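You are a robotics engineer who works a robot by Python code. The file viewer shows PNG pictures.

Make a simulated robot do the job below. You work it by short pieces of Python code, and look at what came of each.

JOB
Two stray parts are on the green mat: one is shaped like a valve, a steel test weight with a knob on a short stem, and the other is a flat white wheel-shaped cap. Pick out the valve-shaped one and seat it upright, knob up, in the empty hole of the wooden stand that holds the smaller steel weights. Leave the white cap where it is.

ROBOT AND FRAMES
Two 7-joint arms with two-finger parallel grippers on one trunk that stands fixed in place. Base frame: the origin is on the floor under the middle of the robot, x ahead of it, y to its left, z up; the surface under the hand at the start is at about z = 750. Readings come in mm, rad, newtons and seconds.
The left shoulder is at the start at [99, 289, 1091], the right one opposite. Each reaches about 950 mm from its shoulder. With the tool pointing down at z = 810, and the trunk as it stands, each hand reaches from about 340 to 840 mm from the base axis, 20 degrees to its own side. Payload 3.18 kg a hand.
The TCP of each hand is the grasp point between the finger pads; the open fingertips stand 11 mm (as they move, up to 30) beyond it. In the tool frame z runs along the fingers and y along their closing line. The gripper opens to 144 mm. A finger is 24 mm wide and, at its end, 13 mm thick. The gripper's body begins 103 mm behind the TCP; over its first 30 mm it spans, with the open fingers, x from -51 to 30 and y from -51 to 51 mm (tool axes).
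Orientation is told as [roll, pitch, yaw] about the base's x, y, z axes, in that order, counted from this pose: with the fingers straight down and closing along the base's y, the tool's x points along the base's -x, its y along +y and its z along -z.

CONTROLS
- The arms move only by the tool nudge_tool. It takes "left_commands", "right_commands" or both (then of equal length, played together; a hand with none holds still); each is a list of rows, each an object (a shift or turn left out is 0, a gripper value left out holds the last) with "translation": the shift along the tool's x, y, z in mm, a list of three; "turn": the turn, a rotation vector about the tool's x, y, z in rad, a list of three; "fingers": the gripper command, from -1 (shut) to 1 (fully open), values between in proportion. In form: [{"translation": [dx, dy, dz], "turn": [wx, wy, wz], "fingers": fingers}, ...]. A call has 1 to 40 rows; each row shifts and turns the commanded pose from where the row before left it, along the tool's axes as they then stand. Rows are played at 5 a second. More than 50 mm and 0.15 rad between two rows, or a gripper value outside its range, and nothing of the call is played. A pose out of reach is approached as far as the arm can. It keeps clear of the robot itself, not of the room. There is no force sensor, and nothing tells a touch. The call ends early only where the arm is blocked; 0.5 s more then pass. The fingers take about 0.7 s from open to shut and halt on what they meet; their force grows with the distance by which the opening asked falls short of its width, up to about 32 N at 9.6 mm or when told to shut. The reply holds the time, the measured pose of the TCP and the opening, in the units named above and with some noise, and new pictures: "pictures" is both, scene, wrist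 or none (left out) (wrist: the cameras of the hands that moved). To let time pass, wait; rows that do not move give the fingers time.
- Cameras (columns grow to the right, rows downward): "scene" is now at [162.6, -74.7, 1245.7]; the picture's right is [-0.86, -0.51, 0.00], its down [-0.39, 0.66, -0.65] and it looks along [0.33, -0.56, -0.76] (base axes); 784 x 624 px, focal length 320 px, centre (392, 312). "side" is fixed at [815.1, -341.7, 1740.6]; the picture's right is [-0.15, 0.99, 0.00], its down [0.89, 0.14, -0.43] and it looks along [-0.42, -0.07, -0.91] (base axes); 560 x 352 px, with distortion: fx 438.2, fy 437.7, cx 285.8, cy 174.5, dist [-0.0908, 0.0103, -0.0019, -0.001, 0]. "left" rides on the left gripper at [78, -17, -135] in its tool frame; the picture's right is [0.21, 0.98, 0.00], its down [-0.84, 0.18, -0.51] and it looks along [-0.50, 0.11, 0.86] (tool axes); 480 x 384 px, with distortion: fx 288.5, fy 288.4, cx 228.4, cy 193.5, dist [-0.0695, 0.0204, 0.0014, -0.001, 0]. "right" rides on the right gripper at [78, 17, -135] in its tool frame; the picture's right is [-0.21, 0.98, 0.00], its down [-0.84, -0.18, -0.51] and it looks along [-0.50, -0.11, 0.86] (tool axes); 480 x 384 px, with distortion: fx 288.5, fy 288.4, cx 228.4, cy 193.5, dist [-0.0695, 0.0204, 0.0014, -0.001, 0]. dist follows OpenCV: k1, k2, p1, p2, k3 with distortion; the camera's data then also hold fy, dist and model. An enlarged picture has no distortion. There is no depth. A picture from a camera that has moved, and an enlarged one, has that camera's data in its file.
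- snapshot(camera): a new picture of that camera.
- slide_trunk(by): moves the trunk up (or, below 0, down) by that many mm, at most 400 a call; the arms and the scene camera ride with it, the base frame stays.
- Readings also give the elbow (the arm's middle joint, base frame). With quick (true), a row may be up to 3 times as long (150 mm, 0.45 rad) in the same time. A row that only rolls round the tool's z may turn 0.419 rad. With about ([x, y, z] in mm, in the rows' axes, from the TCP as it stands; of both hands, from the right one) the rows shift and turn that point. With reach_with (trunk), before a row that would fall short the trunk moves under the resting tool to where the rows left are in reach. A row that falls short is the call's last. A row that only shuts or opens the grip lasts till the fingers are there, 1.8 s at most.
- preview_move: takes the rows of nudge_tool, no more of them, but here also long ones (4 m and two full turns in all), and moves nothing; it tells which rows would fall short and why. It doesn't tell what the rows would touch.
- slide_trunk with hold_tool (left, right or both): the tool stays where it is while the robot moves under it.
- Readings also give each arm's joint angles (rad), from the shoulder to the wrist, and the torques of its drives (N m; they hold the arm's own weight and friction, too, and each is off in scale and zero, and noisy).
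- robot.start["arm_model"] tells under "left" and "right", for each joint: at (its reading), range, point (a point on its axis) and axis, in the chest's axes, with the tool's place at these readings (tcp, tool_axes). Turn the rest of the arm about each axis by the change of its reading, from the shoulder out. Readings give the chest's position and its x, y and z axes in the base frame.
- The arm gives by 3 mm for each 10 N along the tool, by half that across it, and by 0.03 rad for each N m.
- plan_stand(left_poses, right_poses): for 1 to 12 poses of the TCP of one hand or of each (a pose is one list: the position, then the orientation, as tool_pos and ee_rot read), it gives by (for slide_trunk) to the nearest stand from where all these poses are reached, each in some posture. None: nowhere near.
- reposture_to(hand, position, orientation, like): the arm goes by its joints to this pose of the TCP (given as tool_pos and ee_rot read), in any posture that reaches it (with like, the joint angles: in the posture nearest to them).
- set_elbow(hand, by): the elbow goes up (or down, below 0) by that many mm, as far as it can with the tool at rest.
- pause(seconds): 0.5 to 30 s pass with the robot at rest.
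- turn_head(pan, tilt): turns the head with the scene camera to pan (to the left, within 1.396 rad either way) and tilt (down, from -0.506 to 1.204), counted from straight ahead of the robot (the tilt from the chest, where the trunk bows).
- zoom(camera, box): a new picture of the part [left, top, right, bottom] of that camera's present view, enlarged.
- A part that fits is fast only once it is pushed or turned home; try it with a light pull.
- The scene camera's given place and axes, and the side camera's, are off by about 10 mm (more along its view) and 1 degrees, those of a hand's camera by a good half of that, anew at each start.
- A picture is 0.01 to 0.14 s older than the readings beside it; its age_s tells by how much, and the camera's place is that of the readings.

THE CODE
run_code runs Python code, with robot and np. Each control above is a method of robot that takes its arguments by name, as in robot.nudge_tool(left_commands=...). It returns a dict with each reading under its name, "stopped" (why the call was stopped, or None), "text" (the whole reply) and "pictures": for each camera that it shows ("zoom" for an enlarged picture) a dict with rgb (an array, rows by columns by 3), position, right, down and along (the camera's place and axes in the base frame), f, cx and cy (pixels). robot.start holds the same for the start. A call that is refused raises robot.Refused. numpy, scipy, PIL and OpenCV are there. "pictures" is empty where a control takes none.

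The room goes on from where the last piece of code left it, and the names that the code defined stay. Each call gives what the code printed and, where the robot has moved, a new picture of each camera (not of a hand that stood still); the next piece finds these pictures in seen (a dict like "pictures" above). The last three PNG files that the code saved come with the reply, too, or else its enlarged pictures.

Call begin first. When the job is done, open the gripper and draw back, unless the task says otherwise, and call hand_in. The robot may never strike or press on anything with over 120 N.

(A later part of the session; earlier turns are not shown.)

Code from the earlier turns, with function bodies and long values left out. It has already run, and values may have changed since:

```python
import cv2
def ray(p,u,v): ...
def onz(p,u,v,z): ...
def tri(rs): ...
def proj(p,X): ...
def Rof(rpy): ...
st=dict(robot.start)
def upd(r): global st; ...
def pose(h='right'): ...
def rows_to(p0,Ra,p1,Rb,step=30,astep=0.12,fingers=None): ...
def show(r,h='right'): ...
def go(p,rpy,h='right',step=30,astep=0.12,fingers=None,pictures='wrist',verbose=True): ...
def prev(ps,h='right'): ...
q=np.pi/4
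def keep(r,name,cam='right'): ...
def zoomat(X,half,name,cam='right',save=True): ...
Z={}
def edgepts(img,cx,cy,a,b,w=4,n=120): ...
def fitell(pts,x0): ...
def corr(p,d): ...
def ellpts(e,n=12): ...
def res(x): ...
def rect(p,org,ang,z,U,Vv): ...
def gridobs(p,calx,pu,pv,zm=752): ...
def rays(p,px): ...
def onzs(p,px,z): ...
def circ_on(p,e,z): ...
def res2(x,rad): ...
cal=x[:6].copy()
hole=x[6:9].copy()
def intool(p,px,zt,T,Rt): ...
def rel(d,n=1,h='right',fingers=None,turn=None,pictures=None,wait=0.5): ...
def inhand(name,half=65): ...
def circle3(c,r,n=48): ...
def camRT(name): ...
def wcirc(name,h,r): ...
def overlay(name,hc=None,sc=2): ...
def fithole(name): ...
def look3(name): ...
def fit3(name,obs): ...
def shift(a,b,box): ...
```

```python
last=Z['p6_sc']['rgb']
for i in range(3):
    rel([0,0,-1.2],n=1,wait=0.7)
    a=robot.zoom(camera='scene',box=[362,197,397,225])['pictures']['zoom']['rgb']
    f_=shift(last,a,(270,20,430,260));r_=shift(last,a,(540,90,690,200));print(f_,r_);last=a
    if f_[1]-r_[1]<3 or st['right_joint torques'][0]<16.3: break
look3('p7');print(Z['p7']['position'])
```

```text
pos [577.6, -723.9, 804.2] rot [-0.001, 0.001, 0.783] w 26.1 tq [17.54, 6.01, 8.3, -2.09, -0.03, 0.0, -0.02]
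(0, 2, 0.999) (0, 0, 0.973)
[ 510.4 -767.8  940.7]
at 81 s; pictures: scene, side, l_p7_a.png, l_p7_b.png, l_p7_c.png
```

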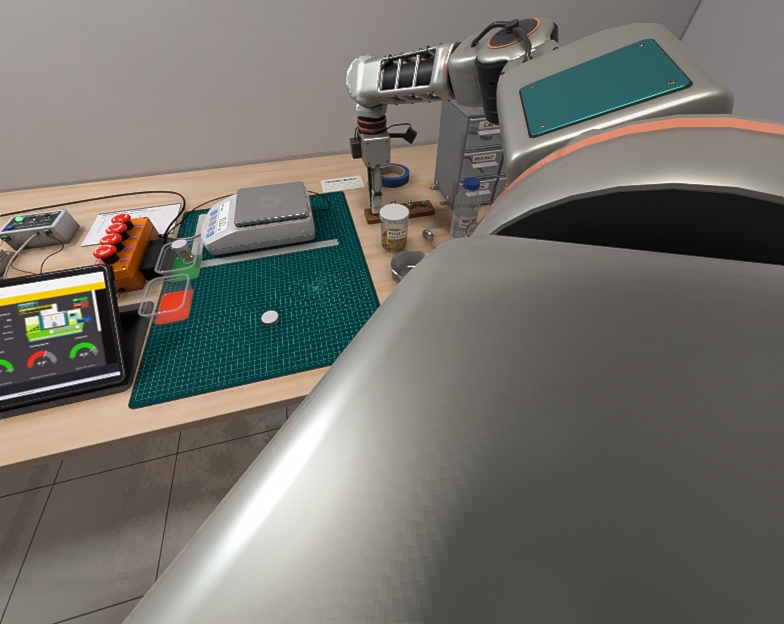

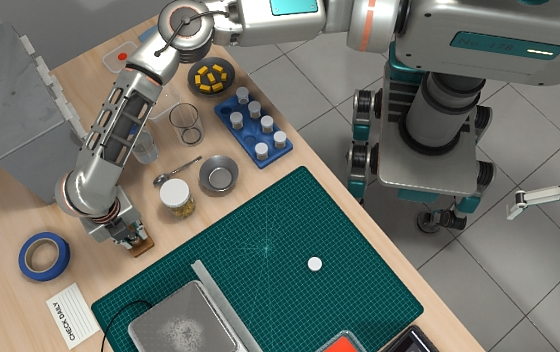

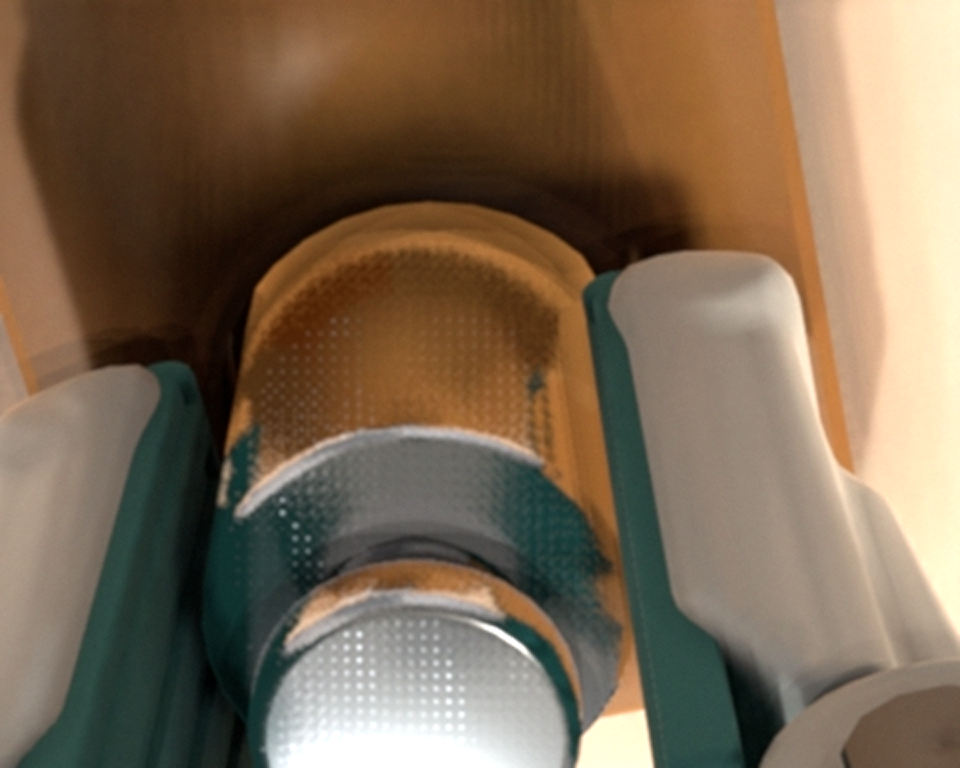

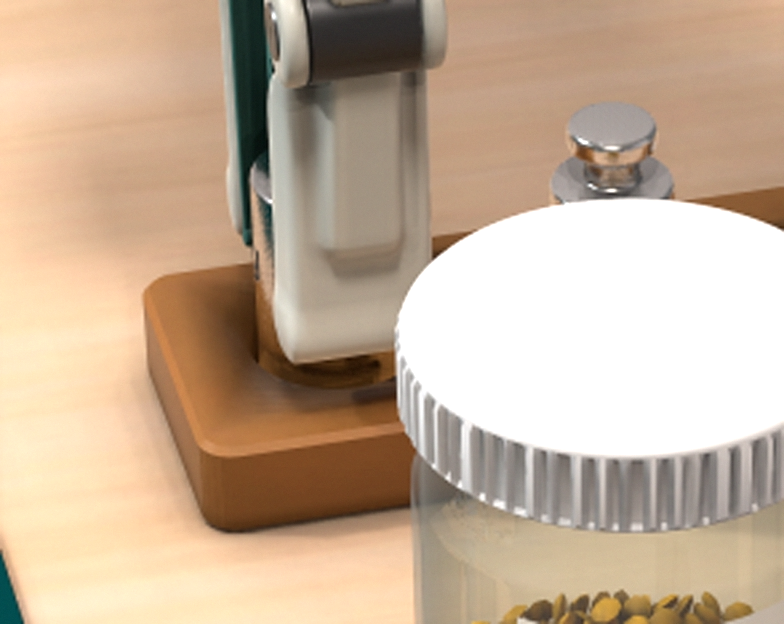

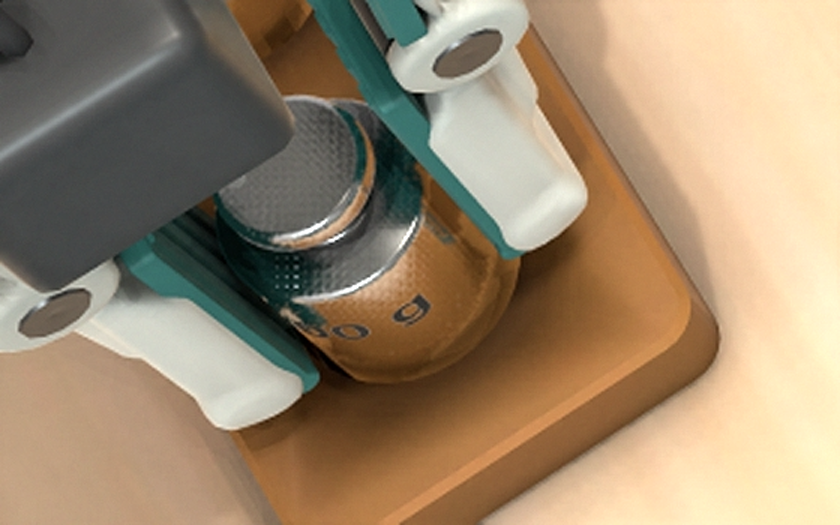

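```python
rel([0,0,-1.5],n=1,wait=0.7)
a=robot.zoom(camera='scene',box=[362,197,397,225])['pictures']['zoom']['rgb']
print(shift(last,a,(270,20,430,260)),shift(last,a,(540,90,690,200)));last=a
print(np.mean([upd(robot.pause(seconds=0.5))['right_joint torques'] for i in range(3)],0))
```

```text
pos [577.1, -724.1, 804.4] rot [-0.001, 0.002, 0.783] w 26.1 tq [16.41, 5.67, 7.74, -1.38, 0.06, 0.11, -0.08]
(-1, 2, 0.996) (0, 1, 0.962)
[15.883  5.35   7.5   -1.557  0.08   0.053 -0.027]
at 83 s; pictures: scene, side, 175_zoom.png
```

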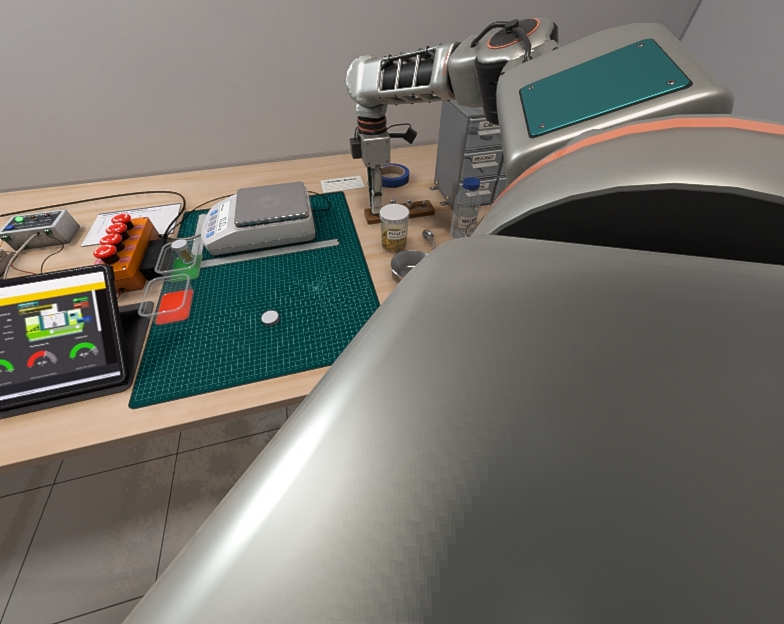

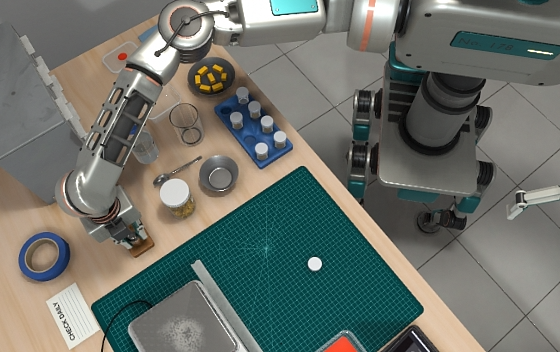

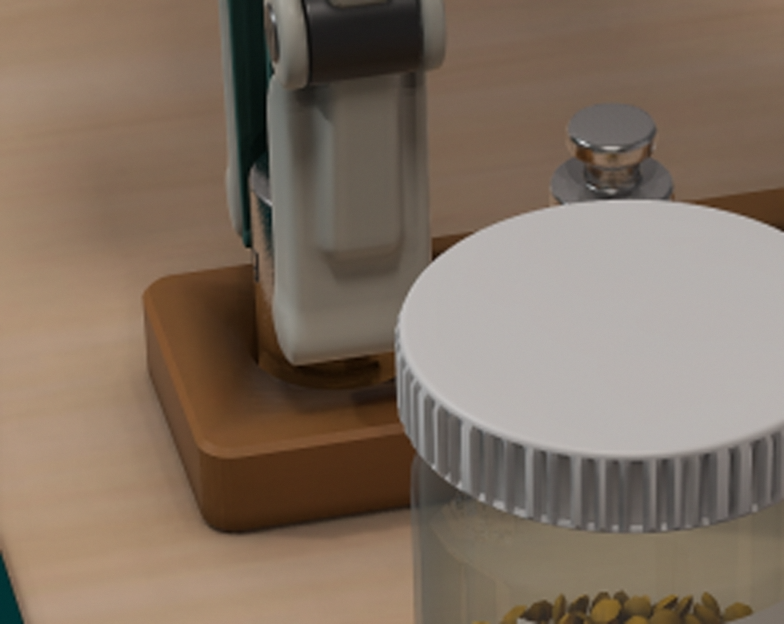

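```python
rel([0,0,1.0],n=1,wait=0)
r=upd(robot.nudge_tool(right_commands=[{'fingers':f} for f in (-0.72,-0.62,-0.5,-0.35,-0.2,-0.2)]));show(r)
upd(robot.pause(seconds=0.5))
if st['right_gripper_width']>50:
    rel([0,0,45],n=5,wait=0)
    rel([0,0,50],n=3)
z=zoomat(np.r_[hole[:2],785],60,'e0')
a=robot.zoom(camera='scene',box=[358,182,442,238])
b=robot.zoom(camera='side',box=[85,178,185,268])
```

```text
pos [577.1, -724.1, 804.4] rot [-0.001, 0.001, 0.783] w 26.1 tq [16.48, 5.18, 7.73, -1.49, 0.02, -0.15, 0.02]
t 85.2 pos [577.2, -723.4, 803.5] rot [-0.001, 0.001, 0.783] w 57.6 stop None q [-1.033, 2.0, 0.881, 0.965, 2.377, -1.569, -0.583] elbow [269.1, -610.1, 1128.5]
pos [578.3, -724.1, 850.7] rot [-0.001, 0.001, 0.781] w 57.6 tq [16.98, 8.31, 8.26, -2.36, 0.05, -0.08, 0.02]
pos [579.2, -722.9, 901.0] rot [-0.001, 0.001, 0.781] w 57.6 tq [16.21, 10.29, 8.53, -1.99, -0.03, -0.03, -0.07]
at 89 s; pictures: scene, right, side, 187_zoom.png, 188_zoom.png, 189_zoom.png
```

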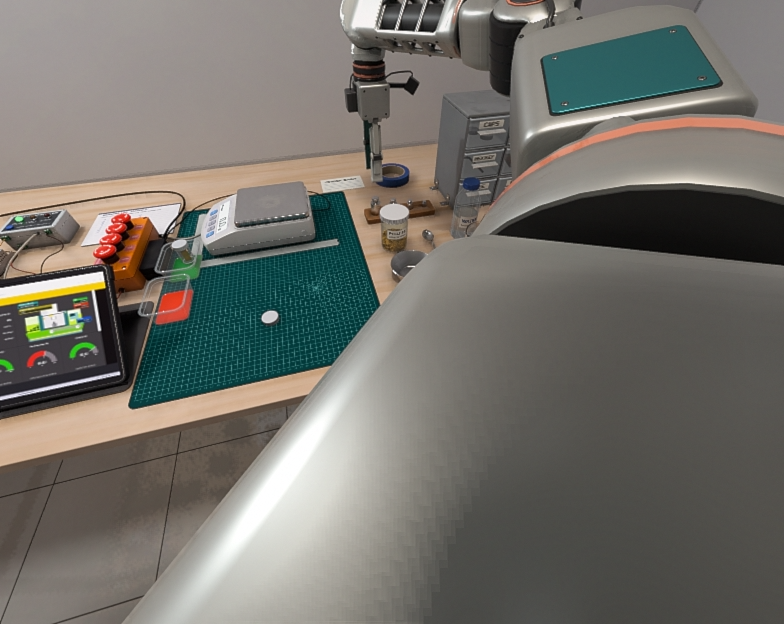

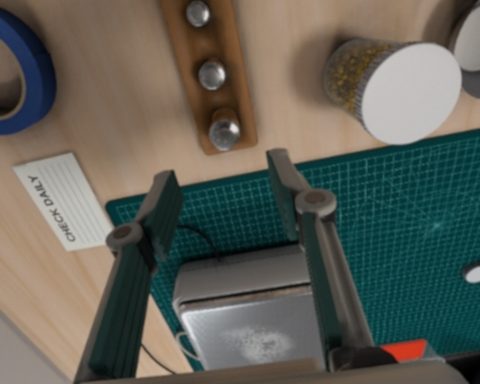

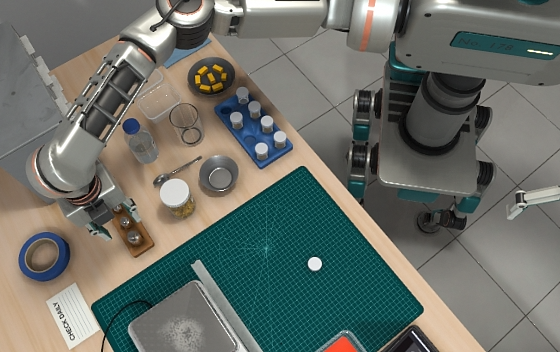

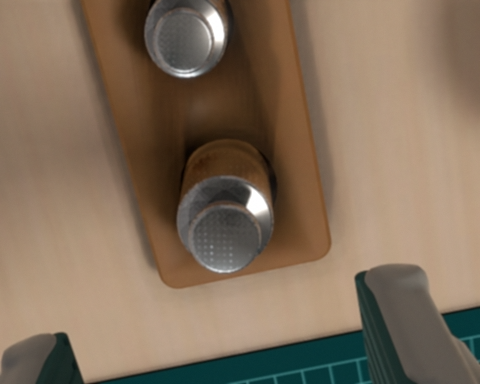

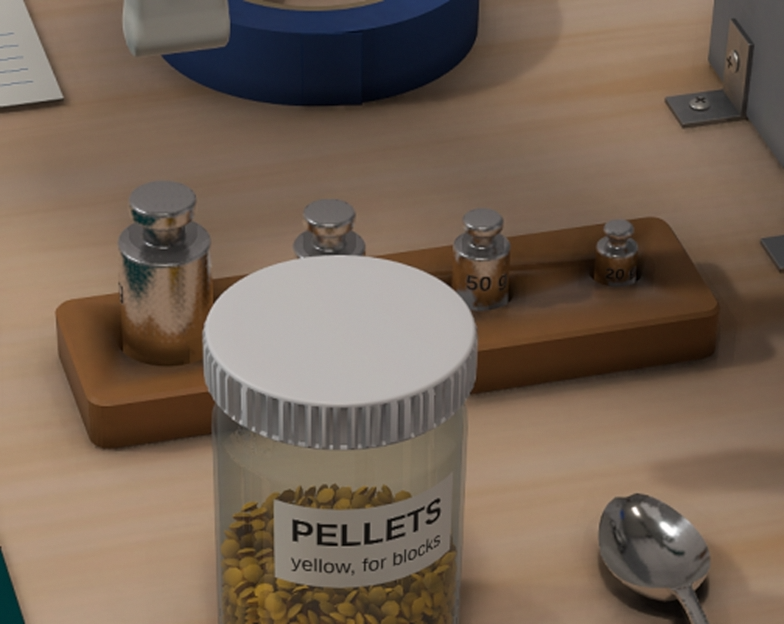

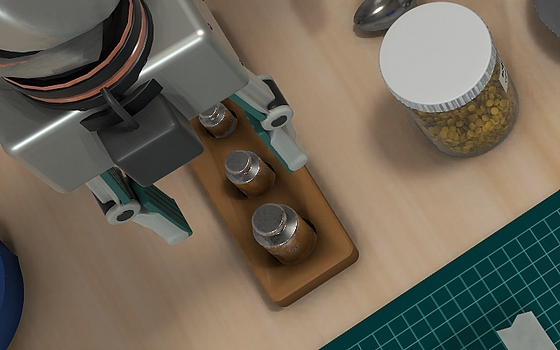

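```python
r=go([570,-700,1010],[0,0,q],pictures=None)
r=go([420,-450,1015],[0,0,0],fingers=1.0,pictures=None)
upd(robot.pause(seconds=2))
b=robot.zoom(camera='side',box=[85,170,185,270])
b2=robot.zoom(camera='side',box=[295,205,375,285])
a=robot.zoom(camera='scene',box=[350,175,460,265])
```

```text
t 90.3 pos [569.8, -701.6, 1008.5] rot [0.002, 0.001, 0.787] w 57.6 stop None q [-0.6, 2.066, 0.81, 0.962, 2.597, -2.091, -0.302] elbow [253.7, -600.2, 1210.3]
t 93.0 pos [419.4, -450.1, 1016.1] rot [-0.005, -0.002, 0.0] w 143.5 stop None q [0.161, 1.892, 0.438, 2.119, 2.724, -2.079, 1.363] elbow [139.5, -627.0, 1213.1]
at 95 s; pictures: scene, right, side, 194_zoom.png, 195_zoom.png, 196_zoom.png
```

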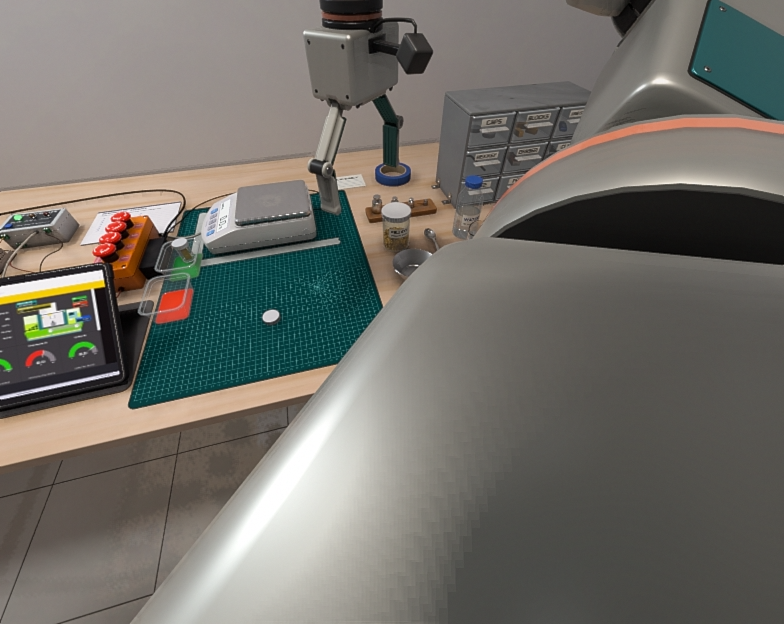

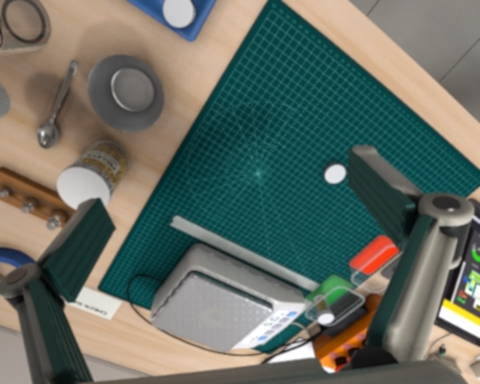

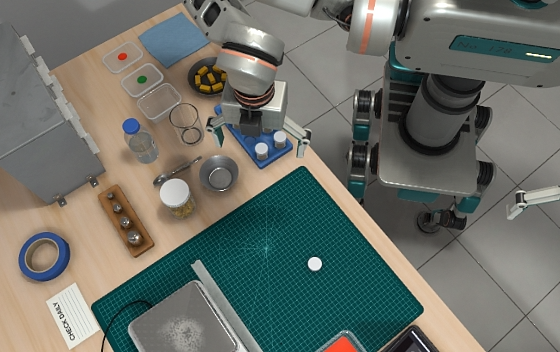

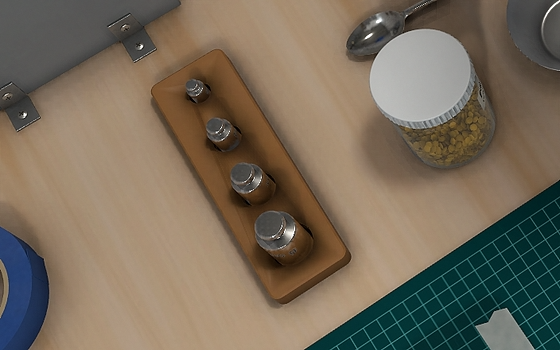

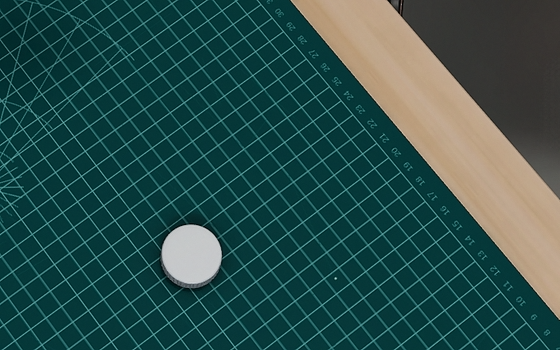

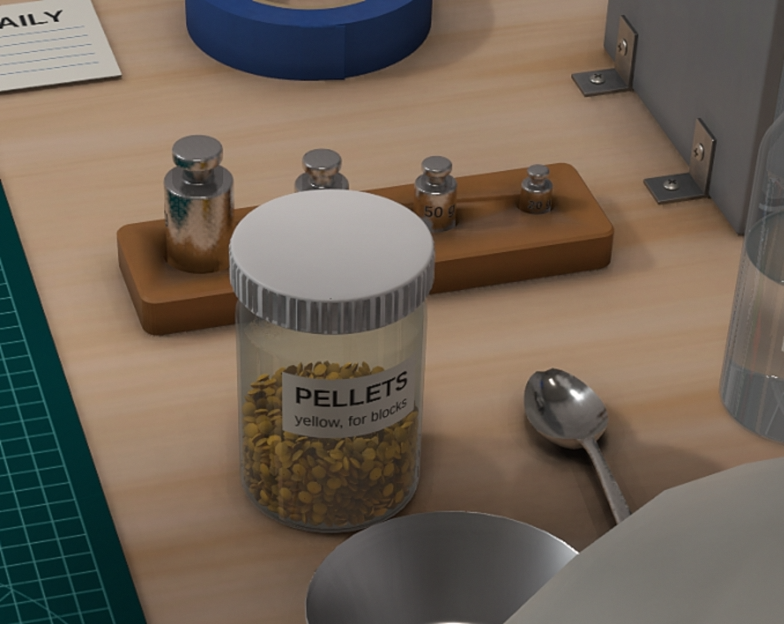

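Request:
hand_in()

```text
Handed in.
```

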